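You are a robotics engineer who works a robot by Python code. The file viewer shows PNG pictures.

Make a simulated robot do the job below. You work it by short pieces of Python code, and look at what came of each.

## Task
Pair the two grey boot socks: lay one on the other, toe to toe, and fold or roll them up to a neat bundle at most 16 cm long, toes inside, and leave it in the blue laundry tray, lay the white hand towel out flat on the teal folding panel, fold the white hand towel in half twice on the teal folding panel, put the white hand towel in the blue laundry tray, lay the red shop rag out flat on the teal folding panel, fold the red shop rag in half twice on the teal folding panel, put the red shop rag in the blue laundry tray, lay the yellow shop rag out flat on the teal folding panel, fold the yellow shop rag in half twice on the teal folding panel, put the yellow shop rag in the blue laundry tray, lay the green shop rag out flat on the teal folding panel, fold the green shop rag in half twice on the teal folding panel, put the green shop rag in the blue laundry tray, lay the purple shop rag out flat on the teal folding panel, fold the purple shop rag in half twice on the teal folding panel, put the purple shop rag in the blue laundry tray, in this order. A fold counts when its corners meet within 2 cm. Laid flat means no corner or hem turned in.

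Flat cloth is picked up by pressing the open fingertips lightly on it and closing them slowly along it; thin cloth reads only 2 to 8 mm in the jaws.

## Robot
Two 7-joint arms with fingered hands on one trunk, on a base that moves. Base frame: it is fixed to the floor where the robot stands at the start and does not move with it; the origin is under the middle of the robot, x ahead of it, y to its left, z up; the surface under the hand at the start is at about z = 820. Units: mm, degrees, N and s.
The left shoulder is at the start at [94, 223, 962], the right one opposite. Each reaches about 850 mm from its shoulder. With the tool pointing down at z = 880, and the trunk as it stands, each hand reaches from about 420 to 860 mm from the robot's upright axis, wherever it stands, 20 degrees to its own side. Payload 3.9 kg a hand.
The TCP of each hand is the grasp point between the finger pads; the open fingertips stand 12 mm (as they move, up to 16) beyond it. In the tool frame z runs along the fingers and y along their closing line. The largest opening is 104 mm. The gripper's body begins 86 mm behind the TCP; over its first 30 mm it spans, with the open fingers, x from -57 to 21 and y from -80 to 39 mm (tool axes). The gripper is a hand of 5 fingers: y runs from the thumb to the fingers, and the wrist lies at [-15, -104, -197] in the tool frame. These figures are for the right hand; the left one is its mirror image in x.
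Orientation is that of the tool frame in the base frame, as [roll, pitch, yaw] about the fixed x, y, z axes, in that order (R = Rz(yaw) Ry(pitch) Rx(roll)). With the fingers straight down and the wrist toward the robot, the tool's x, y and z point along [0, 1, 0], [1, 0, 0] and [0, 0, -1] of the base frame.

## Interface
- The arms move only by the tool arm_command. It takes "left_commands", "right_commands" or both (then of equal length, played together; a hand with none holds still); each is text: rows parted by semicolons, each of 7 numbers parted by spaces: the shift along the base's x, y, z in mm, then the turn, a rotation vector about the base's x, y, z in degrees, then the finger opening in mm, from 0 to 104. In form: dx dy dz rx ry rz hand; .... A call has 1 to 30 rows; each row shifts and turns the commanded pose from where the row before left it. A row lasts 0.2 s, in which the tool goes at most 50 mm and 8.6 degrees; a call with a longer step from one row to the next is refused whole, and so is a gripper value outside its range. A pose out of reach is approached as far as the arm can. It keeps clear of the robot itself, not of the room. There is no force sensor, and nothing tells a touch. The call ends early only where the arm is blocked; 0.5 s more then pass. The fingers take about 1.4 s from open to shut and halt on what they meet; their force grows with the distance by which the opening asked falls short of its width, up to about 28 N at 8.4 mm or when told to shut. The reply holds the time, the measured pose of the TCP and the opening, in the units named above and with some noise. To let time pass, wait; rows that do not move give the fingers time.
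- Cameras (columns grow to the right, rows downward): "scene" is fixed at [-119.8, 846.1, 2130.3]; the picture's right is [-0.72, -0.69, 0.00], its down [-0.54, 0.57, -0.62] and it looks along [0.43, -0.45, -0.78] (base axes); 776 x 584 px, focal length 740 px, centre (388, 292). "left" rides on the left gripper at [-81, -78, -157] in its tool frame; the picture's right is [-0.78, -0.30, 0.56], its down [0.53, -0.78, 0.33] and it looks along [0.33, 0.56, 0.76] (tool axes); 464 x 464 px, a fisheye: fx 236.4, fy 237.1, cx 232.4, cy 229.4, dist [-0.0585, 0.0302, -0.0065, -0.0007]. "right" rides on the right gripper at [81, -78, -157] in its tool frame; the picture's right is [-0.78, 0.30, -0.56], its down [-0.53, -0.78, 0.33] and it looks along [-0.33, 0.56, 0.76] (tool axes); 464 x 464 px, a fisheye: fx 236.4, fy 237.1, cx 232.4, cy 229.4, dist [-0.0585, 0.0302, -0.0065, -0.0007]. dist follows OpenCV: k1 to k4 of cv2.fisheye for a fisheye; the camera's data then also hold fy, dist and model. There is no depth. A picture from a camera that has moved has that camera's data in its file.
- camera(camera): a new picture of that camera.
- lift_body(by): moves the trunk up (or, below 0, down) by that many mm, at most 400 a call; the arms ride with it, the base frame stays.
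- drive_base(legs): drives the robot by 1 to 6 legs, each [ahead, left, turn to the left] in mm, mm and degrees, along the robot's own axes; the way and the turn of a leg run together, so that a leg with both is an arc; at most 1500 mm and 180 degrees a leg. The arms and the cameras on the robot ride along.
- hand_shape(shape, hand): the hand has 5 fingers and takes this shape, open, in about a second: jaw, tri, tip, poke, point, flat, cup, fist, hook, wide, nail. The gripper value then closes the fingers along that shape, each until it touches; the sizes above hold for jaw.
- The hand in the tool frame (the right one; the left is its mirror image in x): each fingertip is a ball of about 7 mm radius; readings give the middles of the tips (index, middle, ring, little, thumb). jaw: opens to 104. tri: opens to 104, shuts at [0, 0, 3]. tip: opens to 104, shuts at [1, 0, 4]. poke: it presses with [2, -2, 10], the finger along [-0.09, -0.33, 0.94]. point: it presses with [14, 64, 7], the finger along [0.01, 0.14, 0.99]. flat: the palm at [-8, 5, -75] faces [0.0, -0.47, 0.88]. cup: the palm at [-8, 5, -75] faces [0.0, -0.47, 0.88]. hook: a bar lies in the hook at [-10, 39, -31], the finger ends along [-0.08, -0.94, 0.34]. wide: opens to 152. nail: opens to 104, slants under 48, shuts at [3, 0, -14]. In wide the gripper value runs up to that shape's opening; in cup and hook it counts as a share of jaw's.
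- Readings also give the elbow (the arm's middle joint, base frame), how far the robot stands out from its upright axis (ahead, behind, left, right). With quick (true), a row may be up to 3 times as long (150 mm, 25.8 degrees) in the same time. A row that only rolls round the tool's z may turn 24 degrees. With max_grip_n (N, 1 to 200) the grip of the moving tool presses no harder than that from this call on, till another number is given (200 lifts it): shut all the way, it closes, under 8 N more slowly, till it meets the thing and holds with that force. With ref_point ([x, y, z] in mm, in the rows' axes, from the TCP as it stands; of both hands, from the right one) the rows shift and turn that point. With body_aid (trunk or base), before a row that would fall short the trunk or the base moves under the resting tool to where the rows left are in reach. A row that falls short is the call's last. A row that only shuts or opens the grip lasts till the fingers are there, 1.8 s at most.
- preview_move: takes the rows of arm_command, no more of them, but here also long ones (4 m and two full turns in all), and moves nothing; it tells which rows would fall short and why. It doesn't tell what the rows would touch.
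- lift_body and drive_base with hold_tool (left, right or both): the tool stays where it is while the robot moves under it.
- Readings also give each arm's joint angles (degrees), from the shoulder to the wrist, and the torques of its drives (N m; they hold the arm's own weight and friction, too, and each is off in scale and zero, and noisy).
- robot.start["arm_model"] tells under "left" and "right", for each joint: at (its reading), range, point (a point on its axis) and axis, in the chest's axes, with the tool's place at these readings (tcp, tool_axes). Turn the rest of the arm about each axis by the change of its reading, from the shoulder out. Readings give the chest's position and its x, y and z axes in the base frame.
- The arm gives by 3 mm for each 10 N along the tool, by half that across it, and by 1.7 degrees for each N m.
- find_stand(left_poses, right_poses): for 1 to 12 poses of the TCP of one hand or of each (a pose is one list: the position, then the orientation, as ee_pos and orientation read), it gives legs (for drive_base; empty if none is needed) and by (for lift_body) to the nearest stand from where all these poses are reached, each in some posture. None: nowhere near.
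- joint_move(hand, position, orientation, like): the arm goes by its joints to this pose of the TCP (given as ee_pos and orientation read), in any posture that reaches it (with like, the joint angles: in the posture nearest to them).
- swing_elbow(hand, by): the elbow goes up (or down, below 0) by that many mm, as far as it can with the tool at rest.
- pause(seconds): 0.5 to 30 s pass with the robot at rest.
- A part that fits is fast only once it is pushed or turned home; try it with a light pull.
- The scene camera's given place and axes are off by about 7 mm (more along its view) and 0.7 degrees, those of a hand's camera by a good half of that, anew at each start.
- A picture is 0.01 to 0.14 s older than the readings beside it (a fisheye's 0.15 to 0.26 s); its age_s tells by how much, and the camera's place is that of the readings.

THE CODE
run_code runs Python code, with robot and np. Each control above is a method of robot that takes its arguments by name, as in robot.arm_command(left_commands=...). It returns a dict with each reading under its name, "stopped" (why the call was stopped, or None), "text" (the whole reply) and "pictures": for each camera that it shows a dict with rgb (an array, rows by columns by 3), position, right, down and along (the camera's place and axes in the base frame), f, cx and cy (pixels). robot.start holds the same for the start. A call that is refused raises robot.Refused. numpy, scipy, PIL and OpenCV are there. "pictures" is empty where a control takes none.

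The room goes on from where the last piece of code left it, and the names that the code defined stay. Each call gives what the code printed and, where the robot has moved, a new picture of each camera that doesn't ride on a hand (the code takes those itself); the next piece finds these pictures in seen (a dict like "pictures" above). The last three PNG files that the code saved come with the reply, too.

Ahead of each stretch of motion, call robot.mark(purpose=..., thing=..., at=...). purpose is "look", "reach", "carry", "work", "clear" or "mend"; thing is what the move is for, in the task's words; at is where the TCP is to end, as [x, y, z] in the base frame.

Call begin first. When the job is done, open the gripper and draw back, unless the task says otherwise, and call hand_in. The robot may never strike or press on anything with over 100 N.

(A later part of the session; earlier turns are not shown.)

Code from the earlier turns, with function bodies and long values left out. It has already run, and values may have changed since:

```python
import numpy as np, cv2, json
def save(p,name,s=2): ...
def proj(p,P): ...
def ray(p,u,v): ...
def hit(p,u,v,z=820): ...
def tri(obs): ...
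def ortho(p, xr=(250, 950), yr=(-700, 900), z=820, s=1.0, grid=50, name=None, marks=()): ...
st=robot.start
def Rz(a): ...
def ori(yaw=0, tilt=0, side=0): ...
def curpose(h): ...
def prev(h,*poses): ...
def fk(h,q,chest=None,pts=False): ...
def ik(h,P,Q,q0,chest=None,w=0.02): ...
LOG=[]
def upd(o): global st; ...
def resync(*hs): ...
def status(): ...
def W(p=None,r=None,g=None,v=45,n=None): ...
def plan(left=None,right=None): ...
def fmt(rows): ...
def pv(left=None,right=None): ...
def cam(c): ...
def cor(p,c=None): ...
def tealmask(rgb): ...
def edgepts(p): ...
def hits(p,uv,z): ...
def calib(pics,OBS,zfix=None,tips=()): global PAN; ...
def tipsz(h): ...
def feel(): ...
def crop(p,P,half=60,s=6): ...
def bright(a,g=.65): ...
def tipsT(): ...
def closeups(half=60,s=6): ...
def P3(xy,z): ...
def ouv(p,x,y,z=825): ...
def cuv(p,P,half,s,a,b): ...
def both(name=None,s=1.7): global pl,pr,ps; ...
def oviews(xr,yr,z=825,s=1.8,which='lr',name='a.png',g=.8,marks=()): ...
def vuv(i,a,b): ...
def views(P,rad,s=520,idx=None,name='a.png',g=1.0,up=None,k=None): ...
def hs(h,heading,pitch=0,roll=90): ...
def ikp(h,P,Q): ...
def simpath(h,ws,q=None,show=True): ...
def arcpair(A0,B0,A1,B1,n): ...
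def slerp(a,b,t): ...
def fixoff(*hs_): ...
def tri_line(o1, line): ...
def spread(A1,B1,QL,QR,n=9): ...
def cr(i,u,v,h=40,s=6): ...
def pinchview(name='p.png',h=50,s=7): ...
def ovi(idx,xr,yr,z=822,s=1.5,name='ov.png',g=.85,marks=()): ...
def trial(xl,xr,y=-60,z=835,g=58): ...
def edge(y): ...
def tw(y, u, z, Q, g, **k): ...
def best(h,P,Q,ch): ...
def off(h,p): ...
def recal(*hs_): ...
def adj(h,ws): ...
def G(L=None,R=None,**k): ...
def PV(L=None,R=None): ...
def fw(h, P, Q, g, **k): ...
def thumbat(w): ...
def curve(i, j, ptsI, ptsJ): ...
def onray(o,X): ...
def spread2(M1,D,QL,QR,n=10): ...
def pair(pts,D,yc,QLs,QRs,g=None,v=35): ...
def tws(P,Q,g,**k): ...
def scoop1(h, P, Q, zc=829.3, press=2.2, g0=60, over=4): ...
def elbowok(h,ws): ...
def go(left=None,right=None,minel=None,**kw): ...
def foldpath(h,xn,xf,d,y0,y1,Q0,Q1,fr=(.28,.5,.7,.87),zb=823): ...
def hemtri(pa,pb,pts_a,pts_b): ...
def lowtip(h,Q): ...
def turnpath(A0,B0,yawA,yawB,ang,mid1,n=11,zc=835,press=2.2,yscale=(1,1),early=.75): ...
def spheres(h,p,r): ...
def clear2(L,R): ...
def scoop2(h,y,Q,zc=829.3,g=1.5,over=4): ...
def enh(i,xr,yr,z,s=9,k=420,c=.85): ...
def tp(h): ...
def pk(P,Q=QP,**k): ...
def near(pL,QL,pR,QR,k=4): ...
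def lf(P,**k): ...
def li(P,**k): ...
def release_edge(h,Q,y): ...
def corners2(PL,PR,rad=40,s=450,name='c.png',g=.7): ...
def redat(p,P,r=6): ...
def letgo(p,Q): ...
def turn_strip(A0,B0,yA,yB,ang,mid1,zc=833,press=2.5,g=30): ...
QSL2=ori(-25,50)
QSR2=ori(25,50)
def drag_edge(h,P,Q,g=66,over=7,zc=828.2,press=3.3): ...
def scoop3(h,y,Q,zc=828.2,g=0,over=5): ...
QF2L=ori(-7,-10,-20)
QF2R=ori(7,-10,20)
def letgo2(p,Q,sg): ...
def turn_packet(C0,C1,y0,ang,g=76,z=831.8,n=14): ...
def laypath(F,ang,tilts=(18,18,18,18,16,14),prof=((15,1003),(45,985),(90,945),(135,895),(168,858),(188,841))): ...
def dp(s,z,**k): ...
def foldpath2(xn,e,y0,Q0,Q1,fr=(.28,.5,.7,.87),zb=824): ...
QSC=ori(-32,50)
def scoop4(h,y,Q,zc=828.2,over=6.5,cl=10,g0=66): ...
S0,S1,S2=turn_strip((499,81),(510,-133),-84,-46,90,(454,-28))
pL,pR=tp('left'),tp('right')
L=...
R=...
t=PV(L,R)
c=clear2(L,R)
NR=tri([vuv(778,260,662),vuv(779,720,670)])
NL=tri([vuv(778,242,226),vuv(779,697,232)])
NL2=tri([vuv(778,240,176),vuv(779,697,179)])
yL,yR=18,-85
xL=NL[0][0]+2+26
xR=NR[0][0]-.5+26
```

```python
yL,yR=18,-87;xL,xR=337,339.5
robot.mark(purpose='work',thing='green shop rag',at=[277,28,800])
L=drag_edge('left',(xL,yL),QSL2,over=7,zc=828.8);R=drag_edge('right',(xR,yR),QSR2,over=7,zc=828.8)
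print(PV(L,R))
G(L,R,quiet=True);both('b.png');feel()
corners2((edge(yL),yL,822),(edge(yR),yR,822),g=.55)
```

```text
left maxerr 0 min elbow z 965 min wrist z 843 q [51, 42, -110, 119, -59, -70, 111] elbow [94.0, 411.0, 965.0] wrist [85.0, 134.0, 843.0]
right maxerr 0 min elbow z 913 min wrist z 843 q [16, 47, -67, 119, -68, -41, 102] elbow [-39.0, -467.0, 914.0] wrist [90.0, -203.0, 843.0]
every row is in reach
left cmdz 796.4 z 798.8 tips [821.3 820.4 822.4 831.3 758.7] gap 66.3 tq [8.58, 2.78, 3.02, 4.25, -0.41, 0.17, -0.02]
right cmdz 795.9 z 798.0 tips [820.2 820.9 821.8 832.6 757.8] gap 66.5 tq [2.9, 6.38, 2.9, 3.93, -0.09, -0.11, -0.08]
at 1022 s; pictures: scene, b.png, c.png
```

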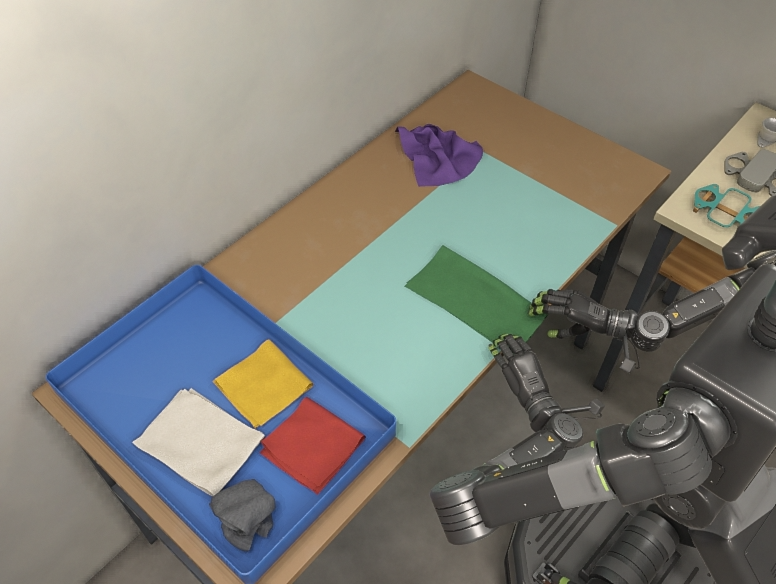

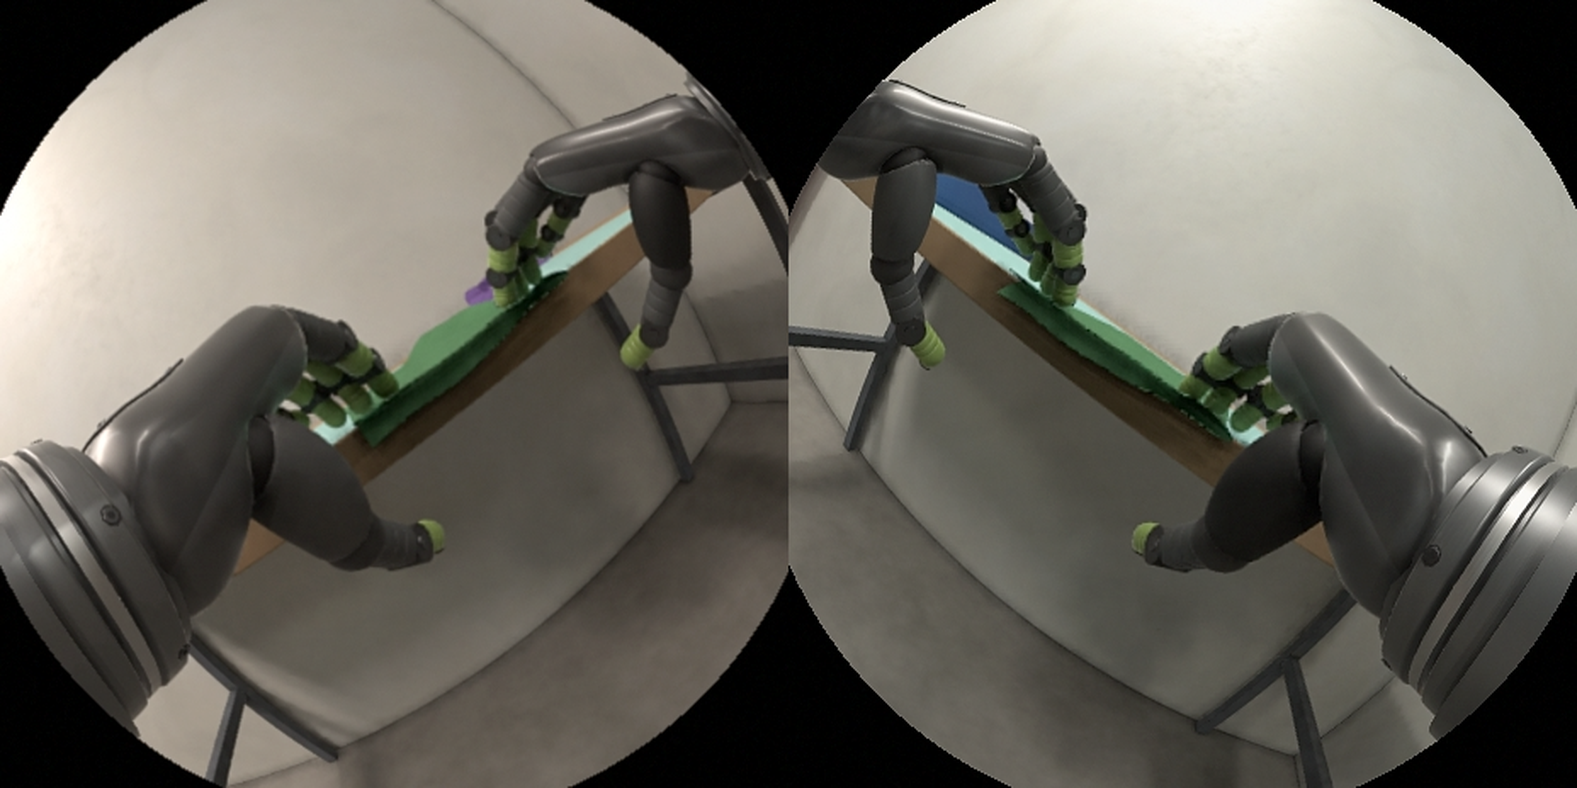

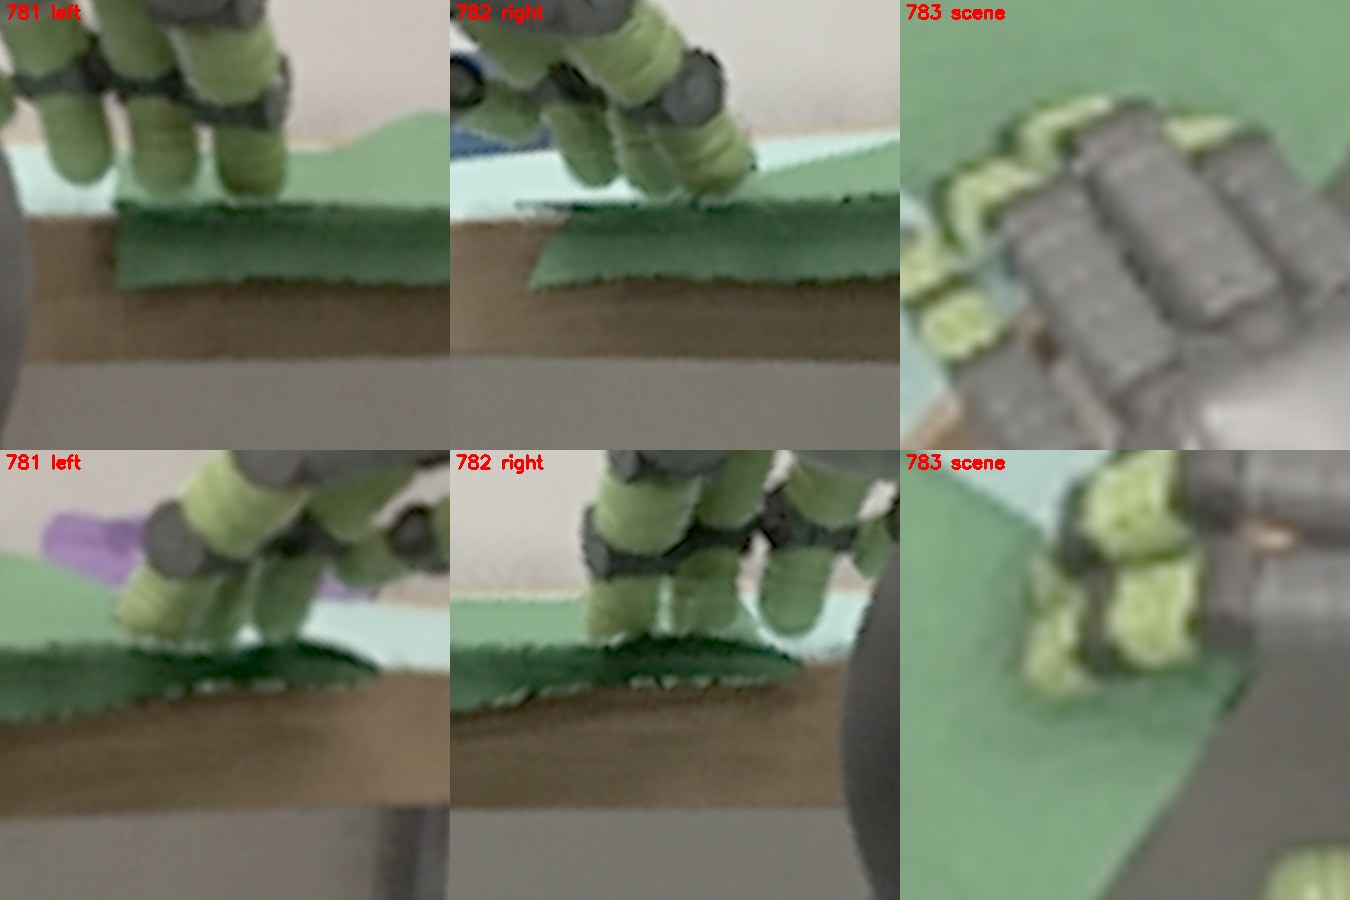

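```python
views((edge(yL),yL,822),40,s=450,name='c.png',g=.7,k=3);T=tri([vuv(781,120,290),vuv(782,528,290)]);print(T,edge(35),tri([vuv(781,116,204),vuv(782,517,206)]))
assert T[0][0]<edge(35)-12.5
robot.mark(purpose='work',thing='green shop rag',at=[299,19,856])
L=scoop4('left',yL,QSL2,zc=829.2,over=7,cl=9.5);R=scoop4('right',yR,QSR2,zc=829.4,over=7,cl=9.5)
L+=[W(L[3]['p']+[10,0,24],QSL2,0,n=2)];R+=[W(R[3]['p']+[10,0,24],QSR2,0,n=2)]
G(L,R,quiet=True);both('b.png');print(st['left_fingertips'],st['right_fingertips'])
corners2(tp('left'),tp('right'),g=.5)
oviews((270,620),(-140,90),z=824,s=2,which='s',name='a.png',g=.55)
```

```text
(array([275.4,  35.9, 813.4]), [0.1, 0.1]) 295.355 (array([275. ,  36.6, 827.6]), [0.3, 0.3])
[[-7.5, 3.2, 4.1], [11.1, 2.2, 4.0], [27.9, -0.5, 0.2], [43.2, 2.0, -13.4], [0.4, -11.5, 4.6]] [[5.9, 4.3, 3.3], [-11.9, 1.1, 3.9], [-28.7, -0.3, 0.2], [-43.0, 2.2, -12.5], [-0.1, -9.0, 5.0]]
at 1025 s; pictures: scene, b.png, c.png, a.png
```

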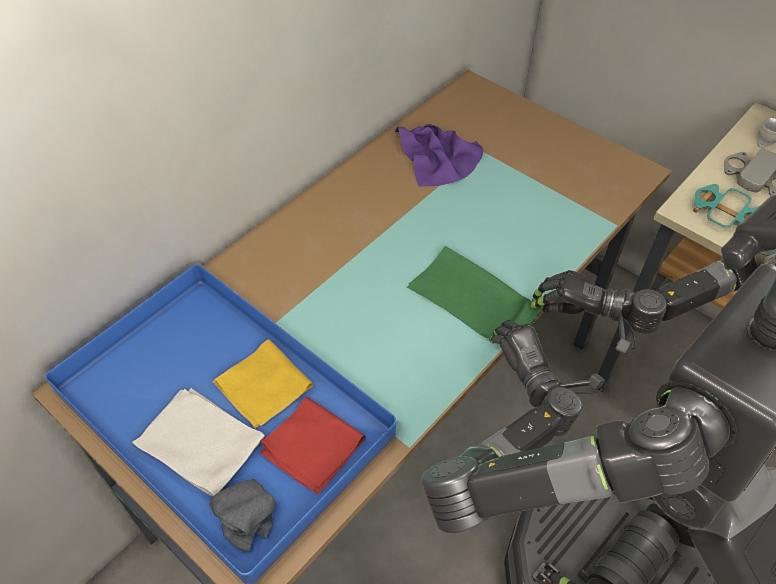

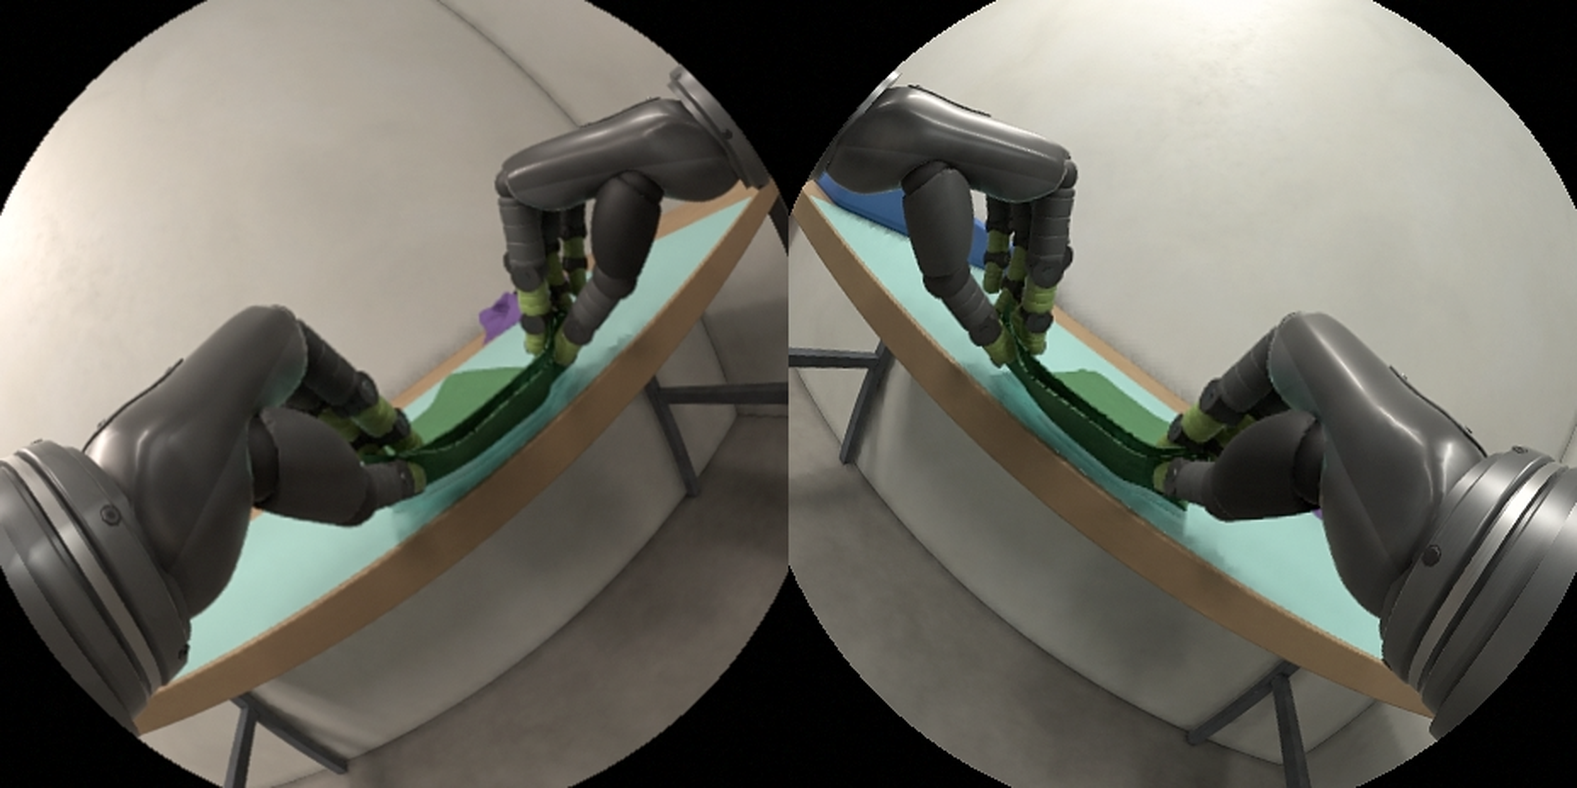

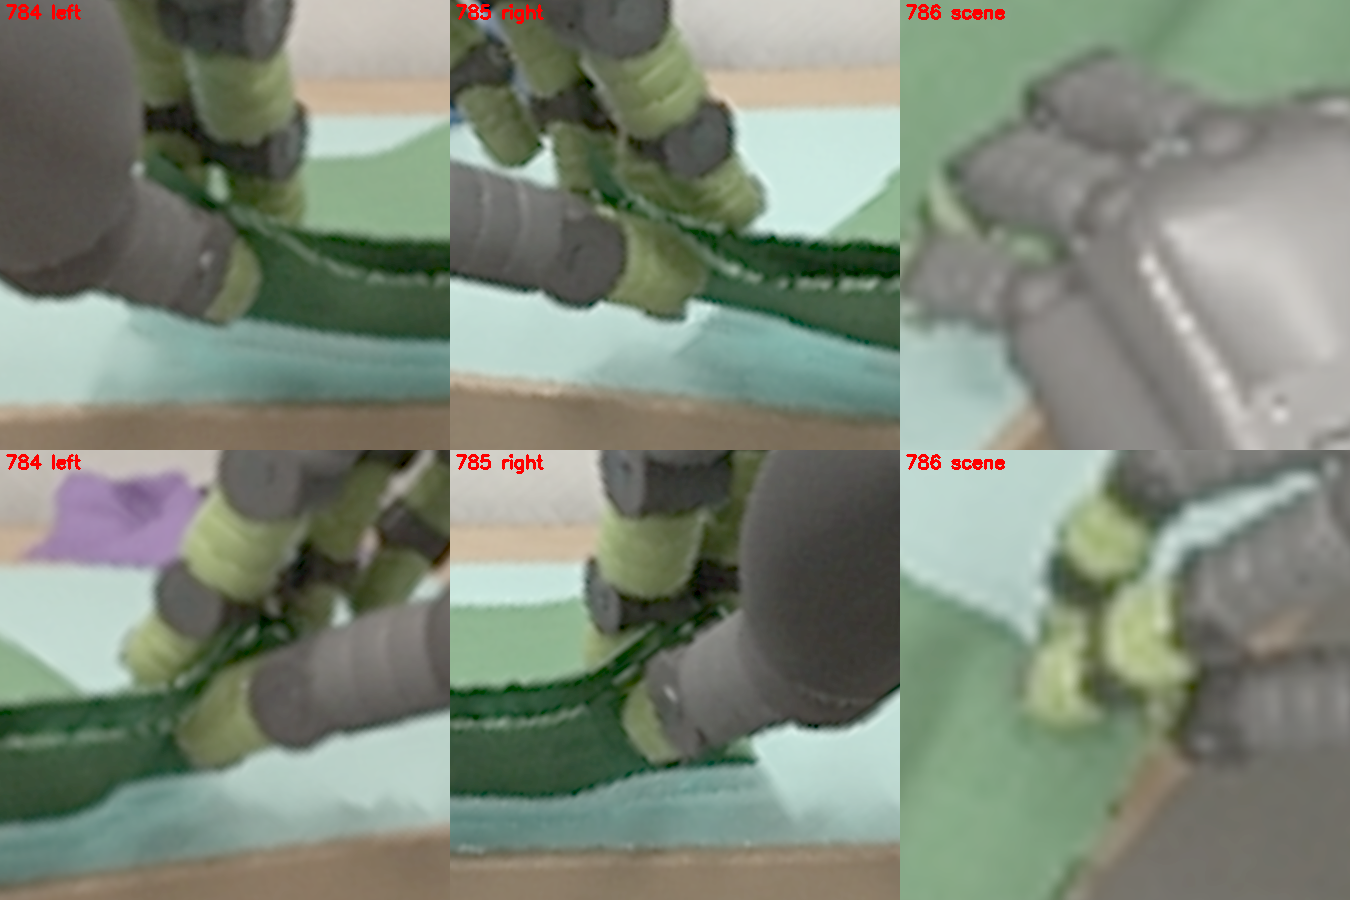

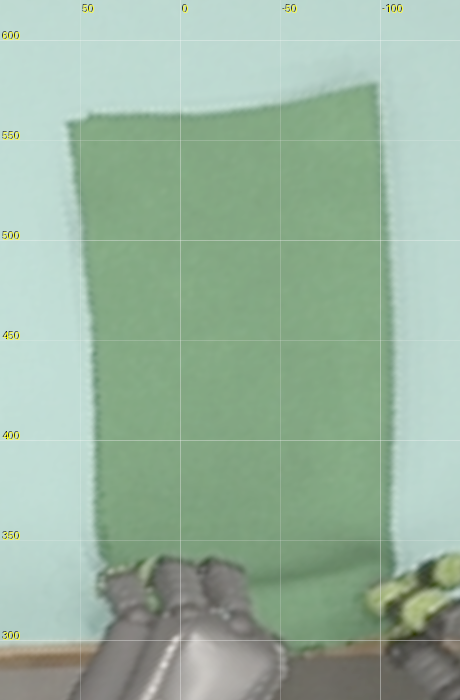

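```python
pL,pR=tp('left'),tp('right');print(pL,pR)
eL=np.array([537,33,843.]);eR=np.array([544,-74,844.])
robot.mark(purpose='work',thing='green shop rag',at=list(eL))
L=foldpath2(296,eL,pL[1],QSL2,QF2L,zb=825);R=foldpath2(301,eR,pR[1],QSR2,QF2R,zb=825)
t=PV(L,R);c=clear2(L,R);print([np.round(w['p']) for w in L],t,c);assert c[0]>12
G(L,R,quiet=True);both('b.png')
oviews((400,620),(-135,95),z=827,s=2.2,which='lrs',name='a.png',g=.55)
```

```text
[298.02013107  18.80128674 856.65172429] [302.95513107 -87.80128674 856.85172429]
left maxerr 0 min elbow z 1022 min wrist z 942 q [84, 17, -93, 52, 87, -48, 37] elbow [223.0, 282.0, 1092.0] wrist [476.0, 123.0, 1040.0]
right maxerr 0 min elbow z 945 min wrist z 942 q [74, 13, -64, 48, 67, -59, 29] elbow [211.0, -297.0, 1042.0] wrist [483.0, -164.0, 1041.0]
[array([363.,  23., 903.]), array([416.,  26., 944.]), array([465.,  29., 904.]), array([506.,  31., 863.]), array([537.,  33., 843.])] every row is in reach (18, 10)
at 1029 s; pictures: scene, b.png, a.png
```

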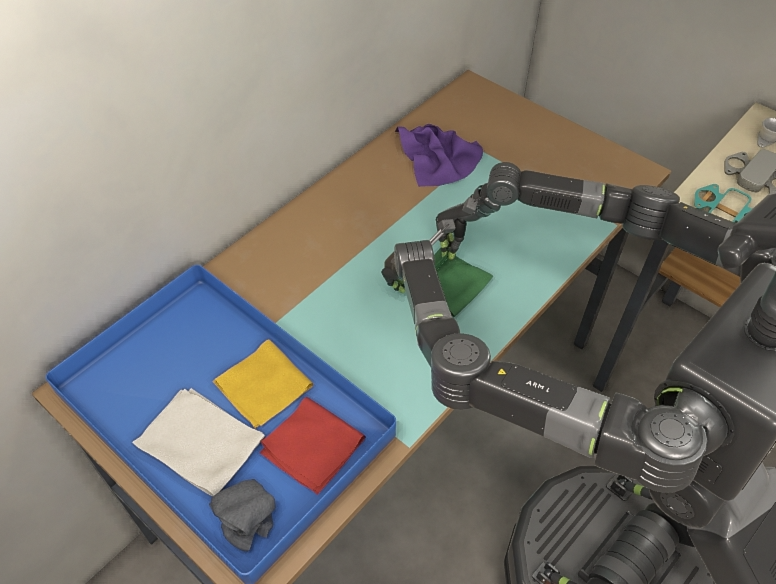

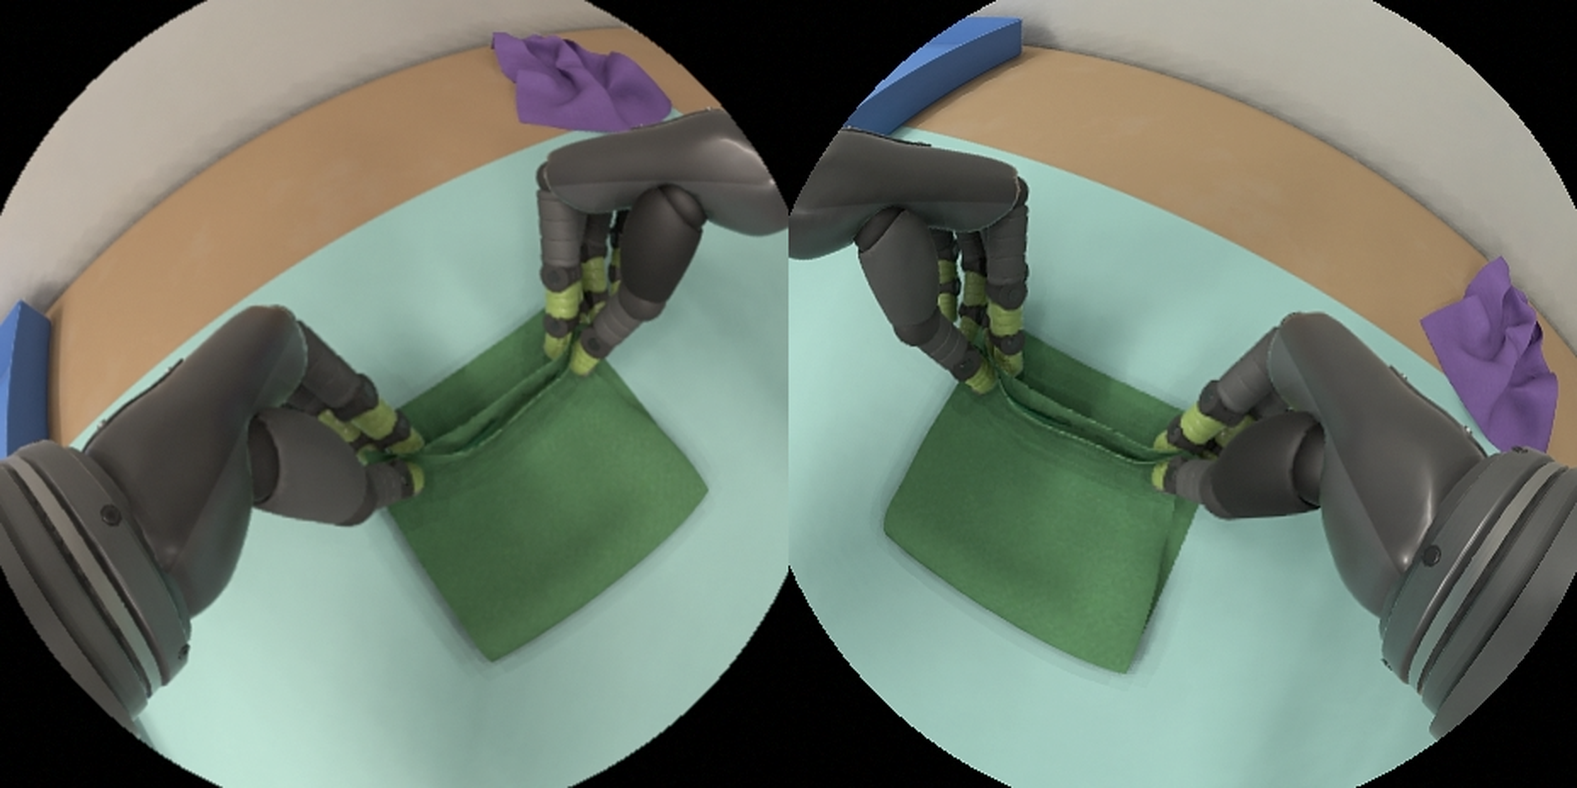

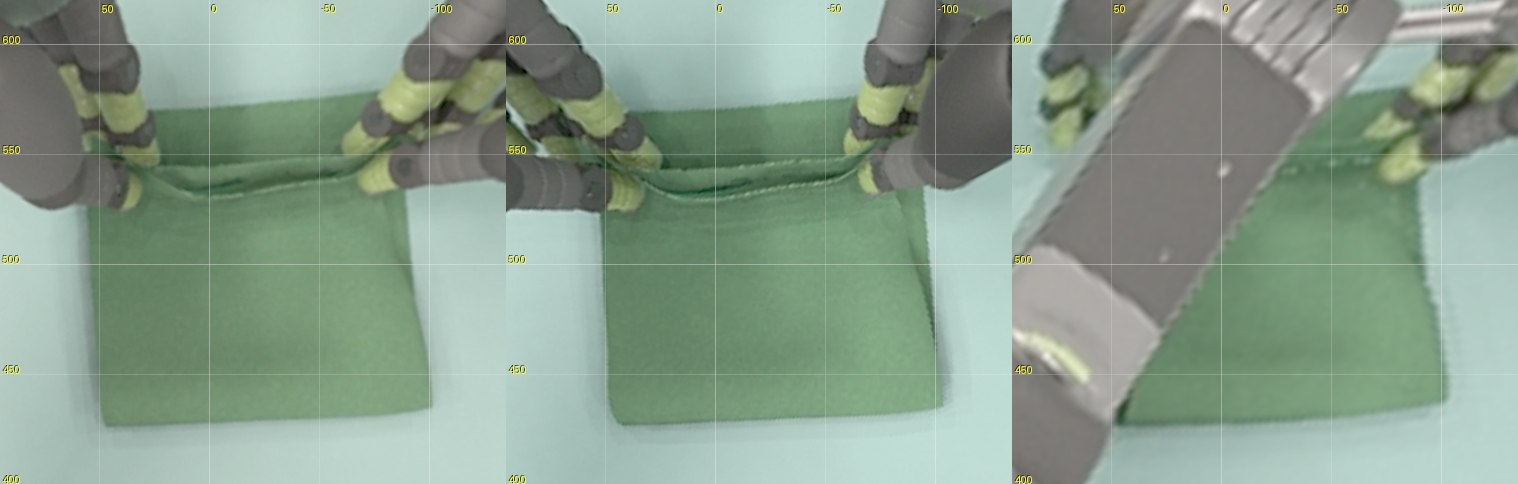

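```python
pL,pR=tp('left')+[1,0,-1],tp('right')+[1,-1,-1]
robot.mark(purpose='clear',thing='green shop rag',at=list(pL+[0,18,45]))
G(letgo2(pL,QF2L,1),letgo2(pR,QF2R,-1),quiet=True);upd(robot.pause(seconds=1));both('b.png')
oviews((400,620),(-135,95),z=827,s=2.2,which='lrs',name='a.png',g=.55)
corners2((566,52,828),(574,-92,832),rad=35,g=.55)
```

```text
at 1032 s; pictures: scene, b.png, a.png, c.png
```

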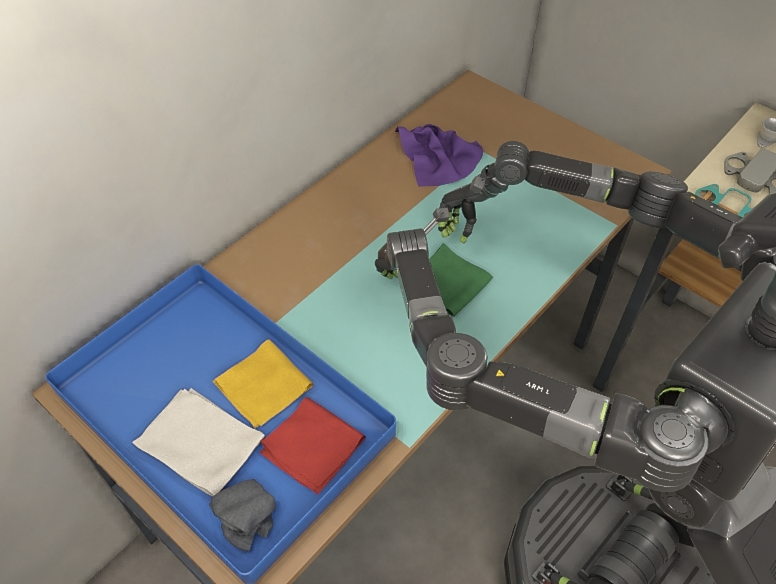

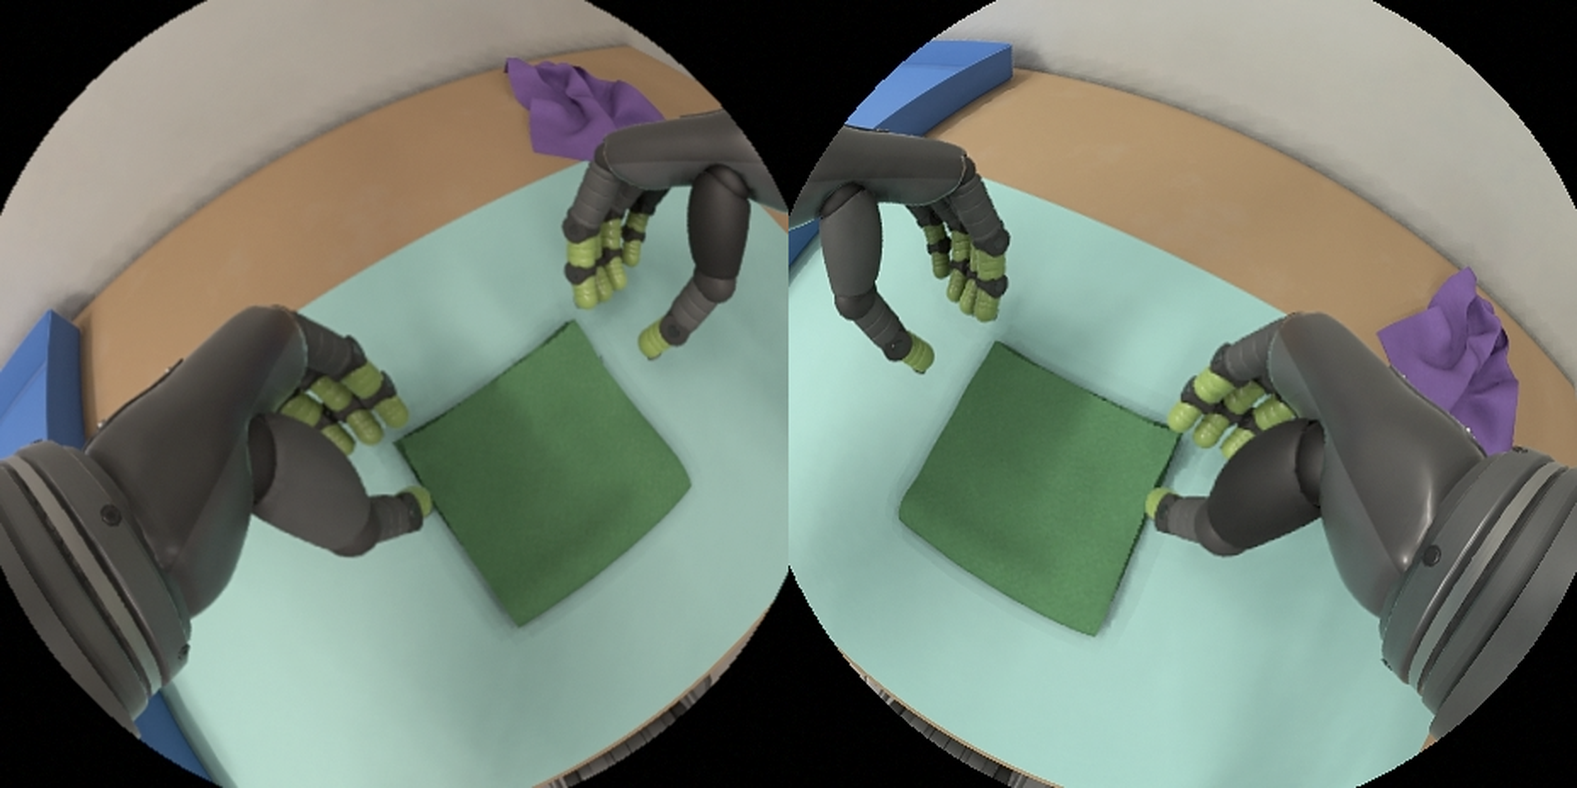

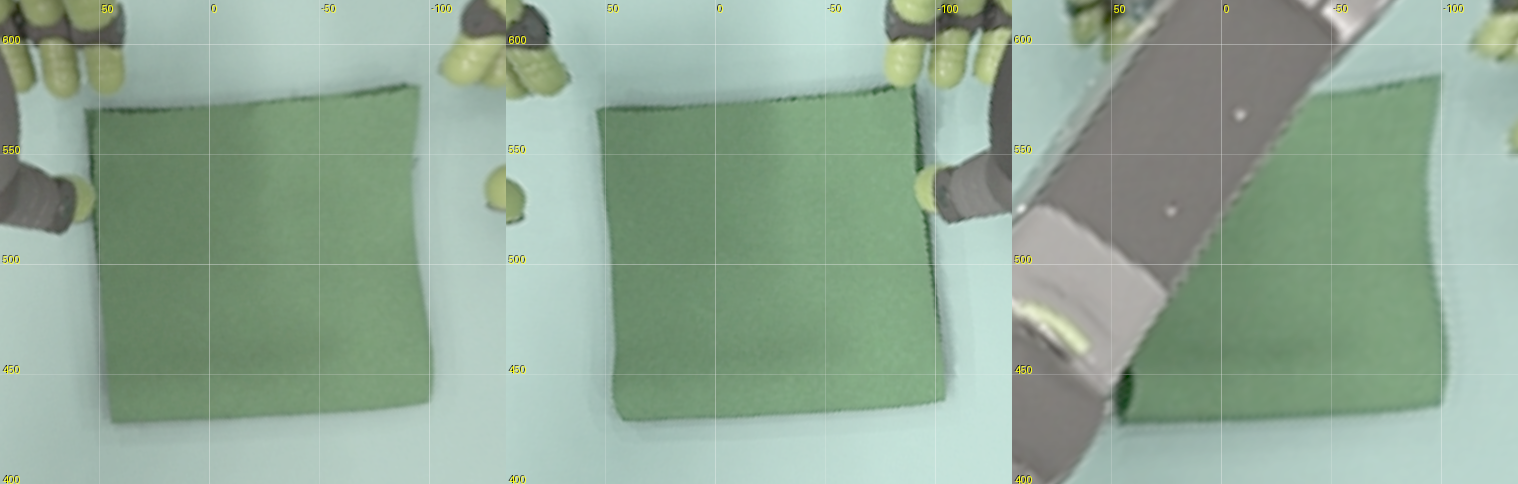

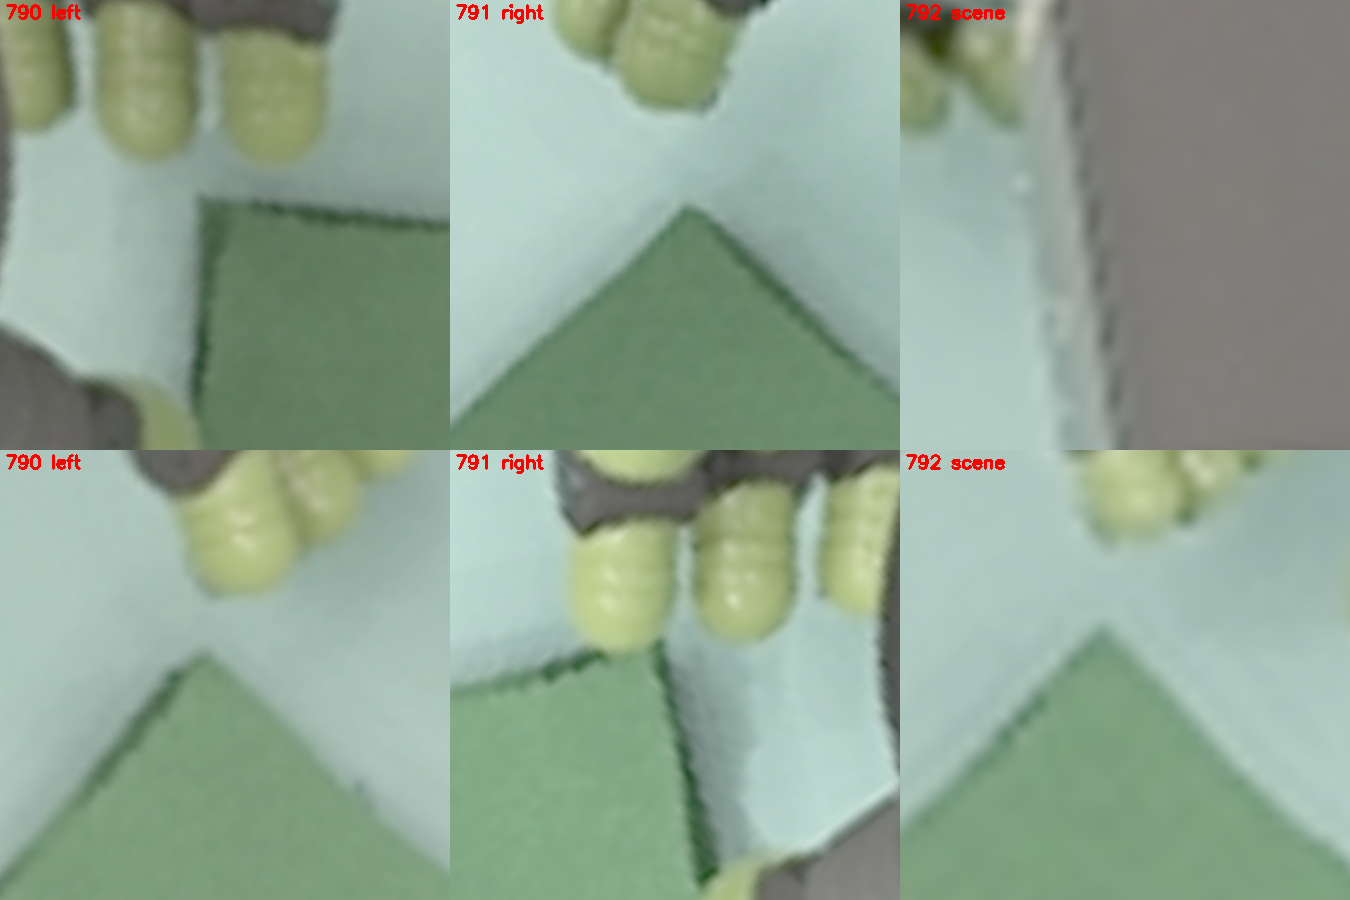

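```python
robot.mark(purpose='reach',thing='green shop rag',at=[504,-23,831])
C0=np.array([504,-23.]);C1=np.array([378,50.])
a,b,c=turn_packet(C0,C1,-80,102,g=66,z=831.3)
R=[W([500,-190,925],ori(10,5,8),40,n=4),W([470,-270,950],ori(10,20),50,n=4)]
t=PV(a+b+c,R);cc=clear2(a+b+c,R);print(t,cc);assert cc[0]>30
G(a,R,quiet=True);recal()
b=[W([*C0,839],ori(-80,.9),n=2),W([*C0,831.3],ori(-80,.9),n=2)]
G(b,None,quiet=True);feel()
robot.mark(purpose='carry',thing='green shop rag',at=[378,50,831])
c=[W([*(C0+(C1-C0)*k/14),831.5],ori(-80+102*k/14,.9),66+3.5*(1+(k-1)//5),n=1) for k in range(1,15)]
G(c,None,quiet=True);feel();both('b.png')
oviews((270,520),(-80,180),z=826,s=2.4,which='ls',name='a.png',g=.55)
```

```text
left maxerr 0 min elbow z 1041 min wrist z 1028 q [74, 24, -87, 103, 35, -96, 100] elbow [201.0, 318.0, 1041.0] wrist [275.0, 24.0, 1028.0]
right maxerr 0 min elbow z 1059 min wrist z 1093 q [67, 57, -63, 106, 41, -52, 44] elbow [78.0, -506.0, 1065.0] wrist [309.0, -314.0, 1100.0]
every row is in reach (62, 0)
left cmdz 831.2 z 834.9 tips [825.  824.6 828.3 840.6 823.5] gap 64.5 tq [18.41, -0.58, 4.14, 1.36, 0.22, 0.28, 0.04]
right cmdz 950.5 z 949.8 tips [949.5 950.  953.5 965.3 928.1] gap 49.0 tq [11.63, 4.12, 7.9, 0.94, -0.55, 0.67, -0.08]
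left cmdz 830.3 z 834.7 tips [824.6 823.6 827.4 842.5 823.4] gap 81.1 tq [11.74, -0.11, 4.22, 0.88, -0.05, -0.2, 0.03]
right cmdz 950.5 z 949.8 tips [949.5 950.  953.4 965.2 928.1] gap 49.0 tq [11.89, 3.98, 8.06, 1.2, -0.57, 0.58, 0.01]
at 1040 s; pictures: scene, b.png, a.png
```

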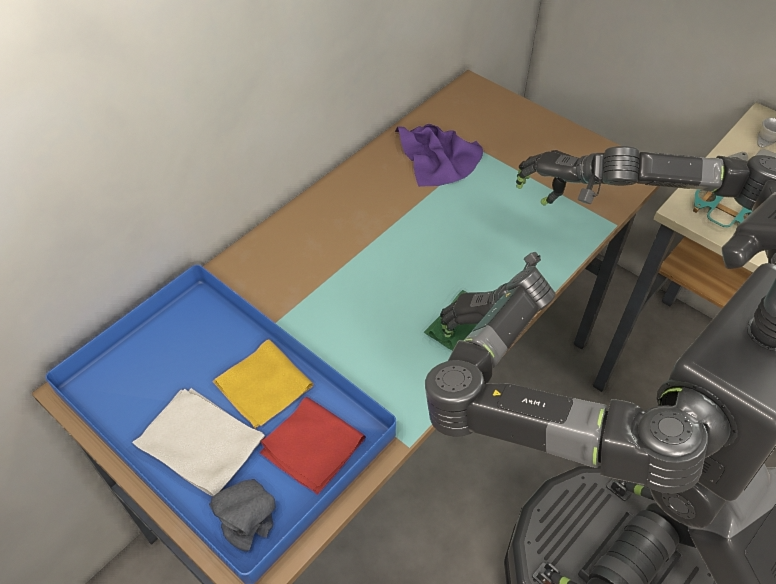

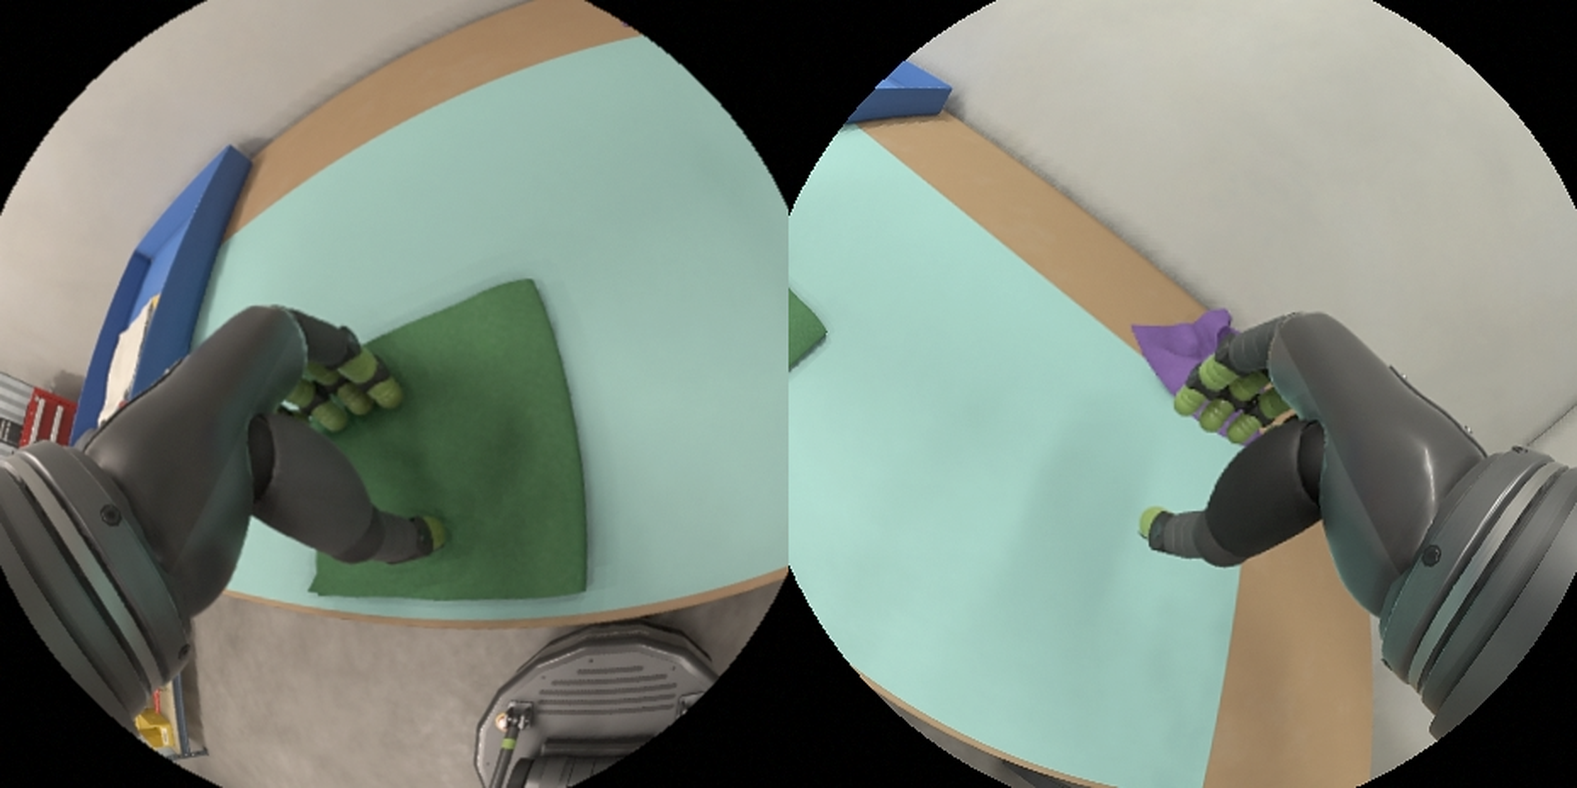

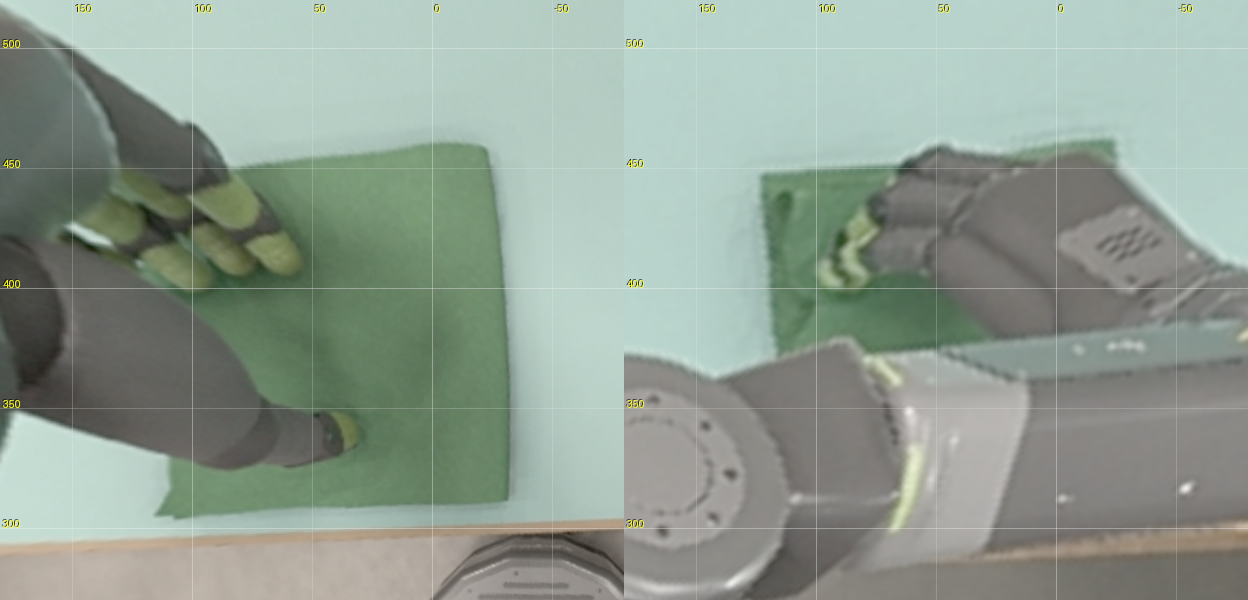

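```python
print(QSC.as_euler('xyz',degrees=True))
status()
```

```text
[130.   0.  58.]
left [376.3  50.1 834.7] err [-1.7  0.1  4.4] ang 0.5 gap 81.1 elbow [209.0, 321.0, 1069.0] q [80, 24, -95, 104, 39, -93, 105]
right [ 468.6 -268.4  949.8] err [-0.2 -0.4 -0.7] ang 0.2 gap 49.0 elbow [77.0, -508.0, 1069.0] q [67, 58, -64, 106, 41, -52, 45]
at 1040 s; pictures: none, as the robot has not moved
```

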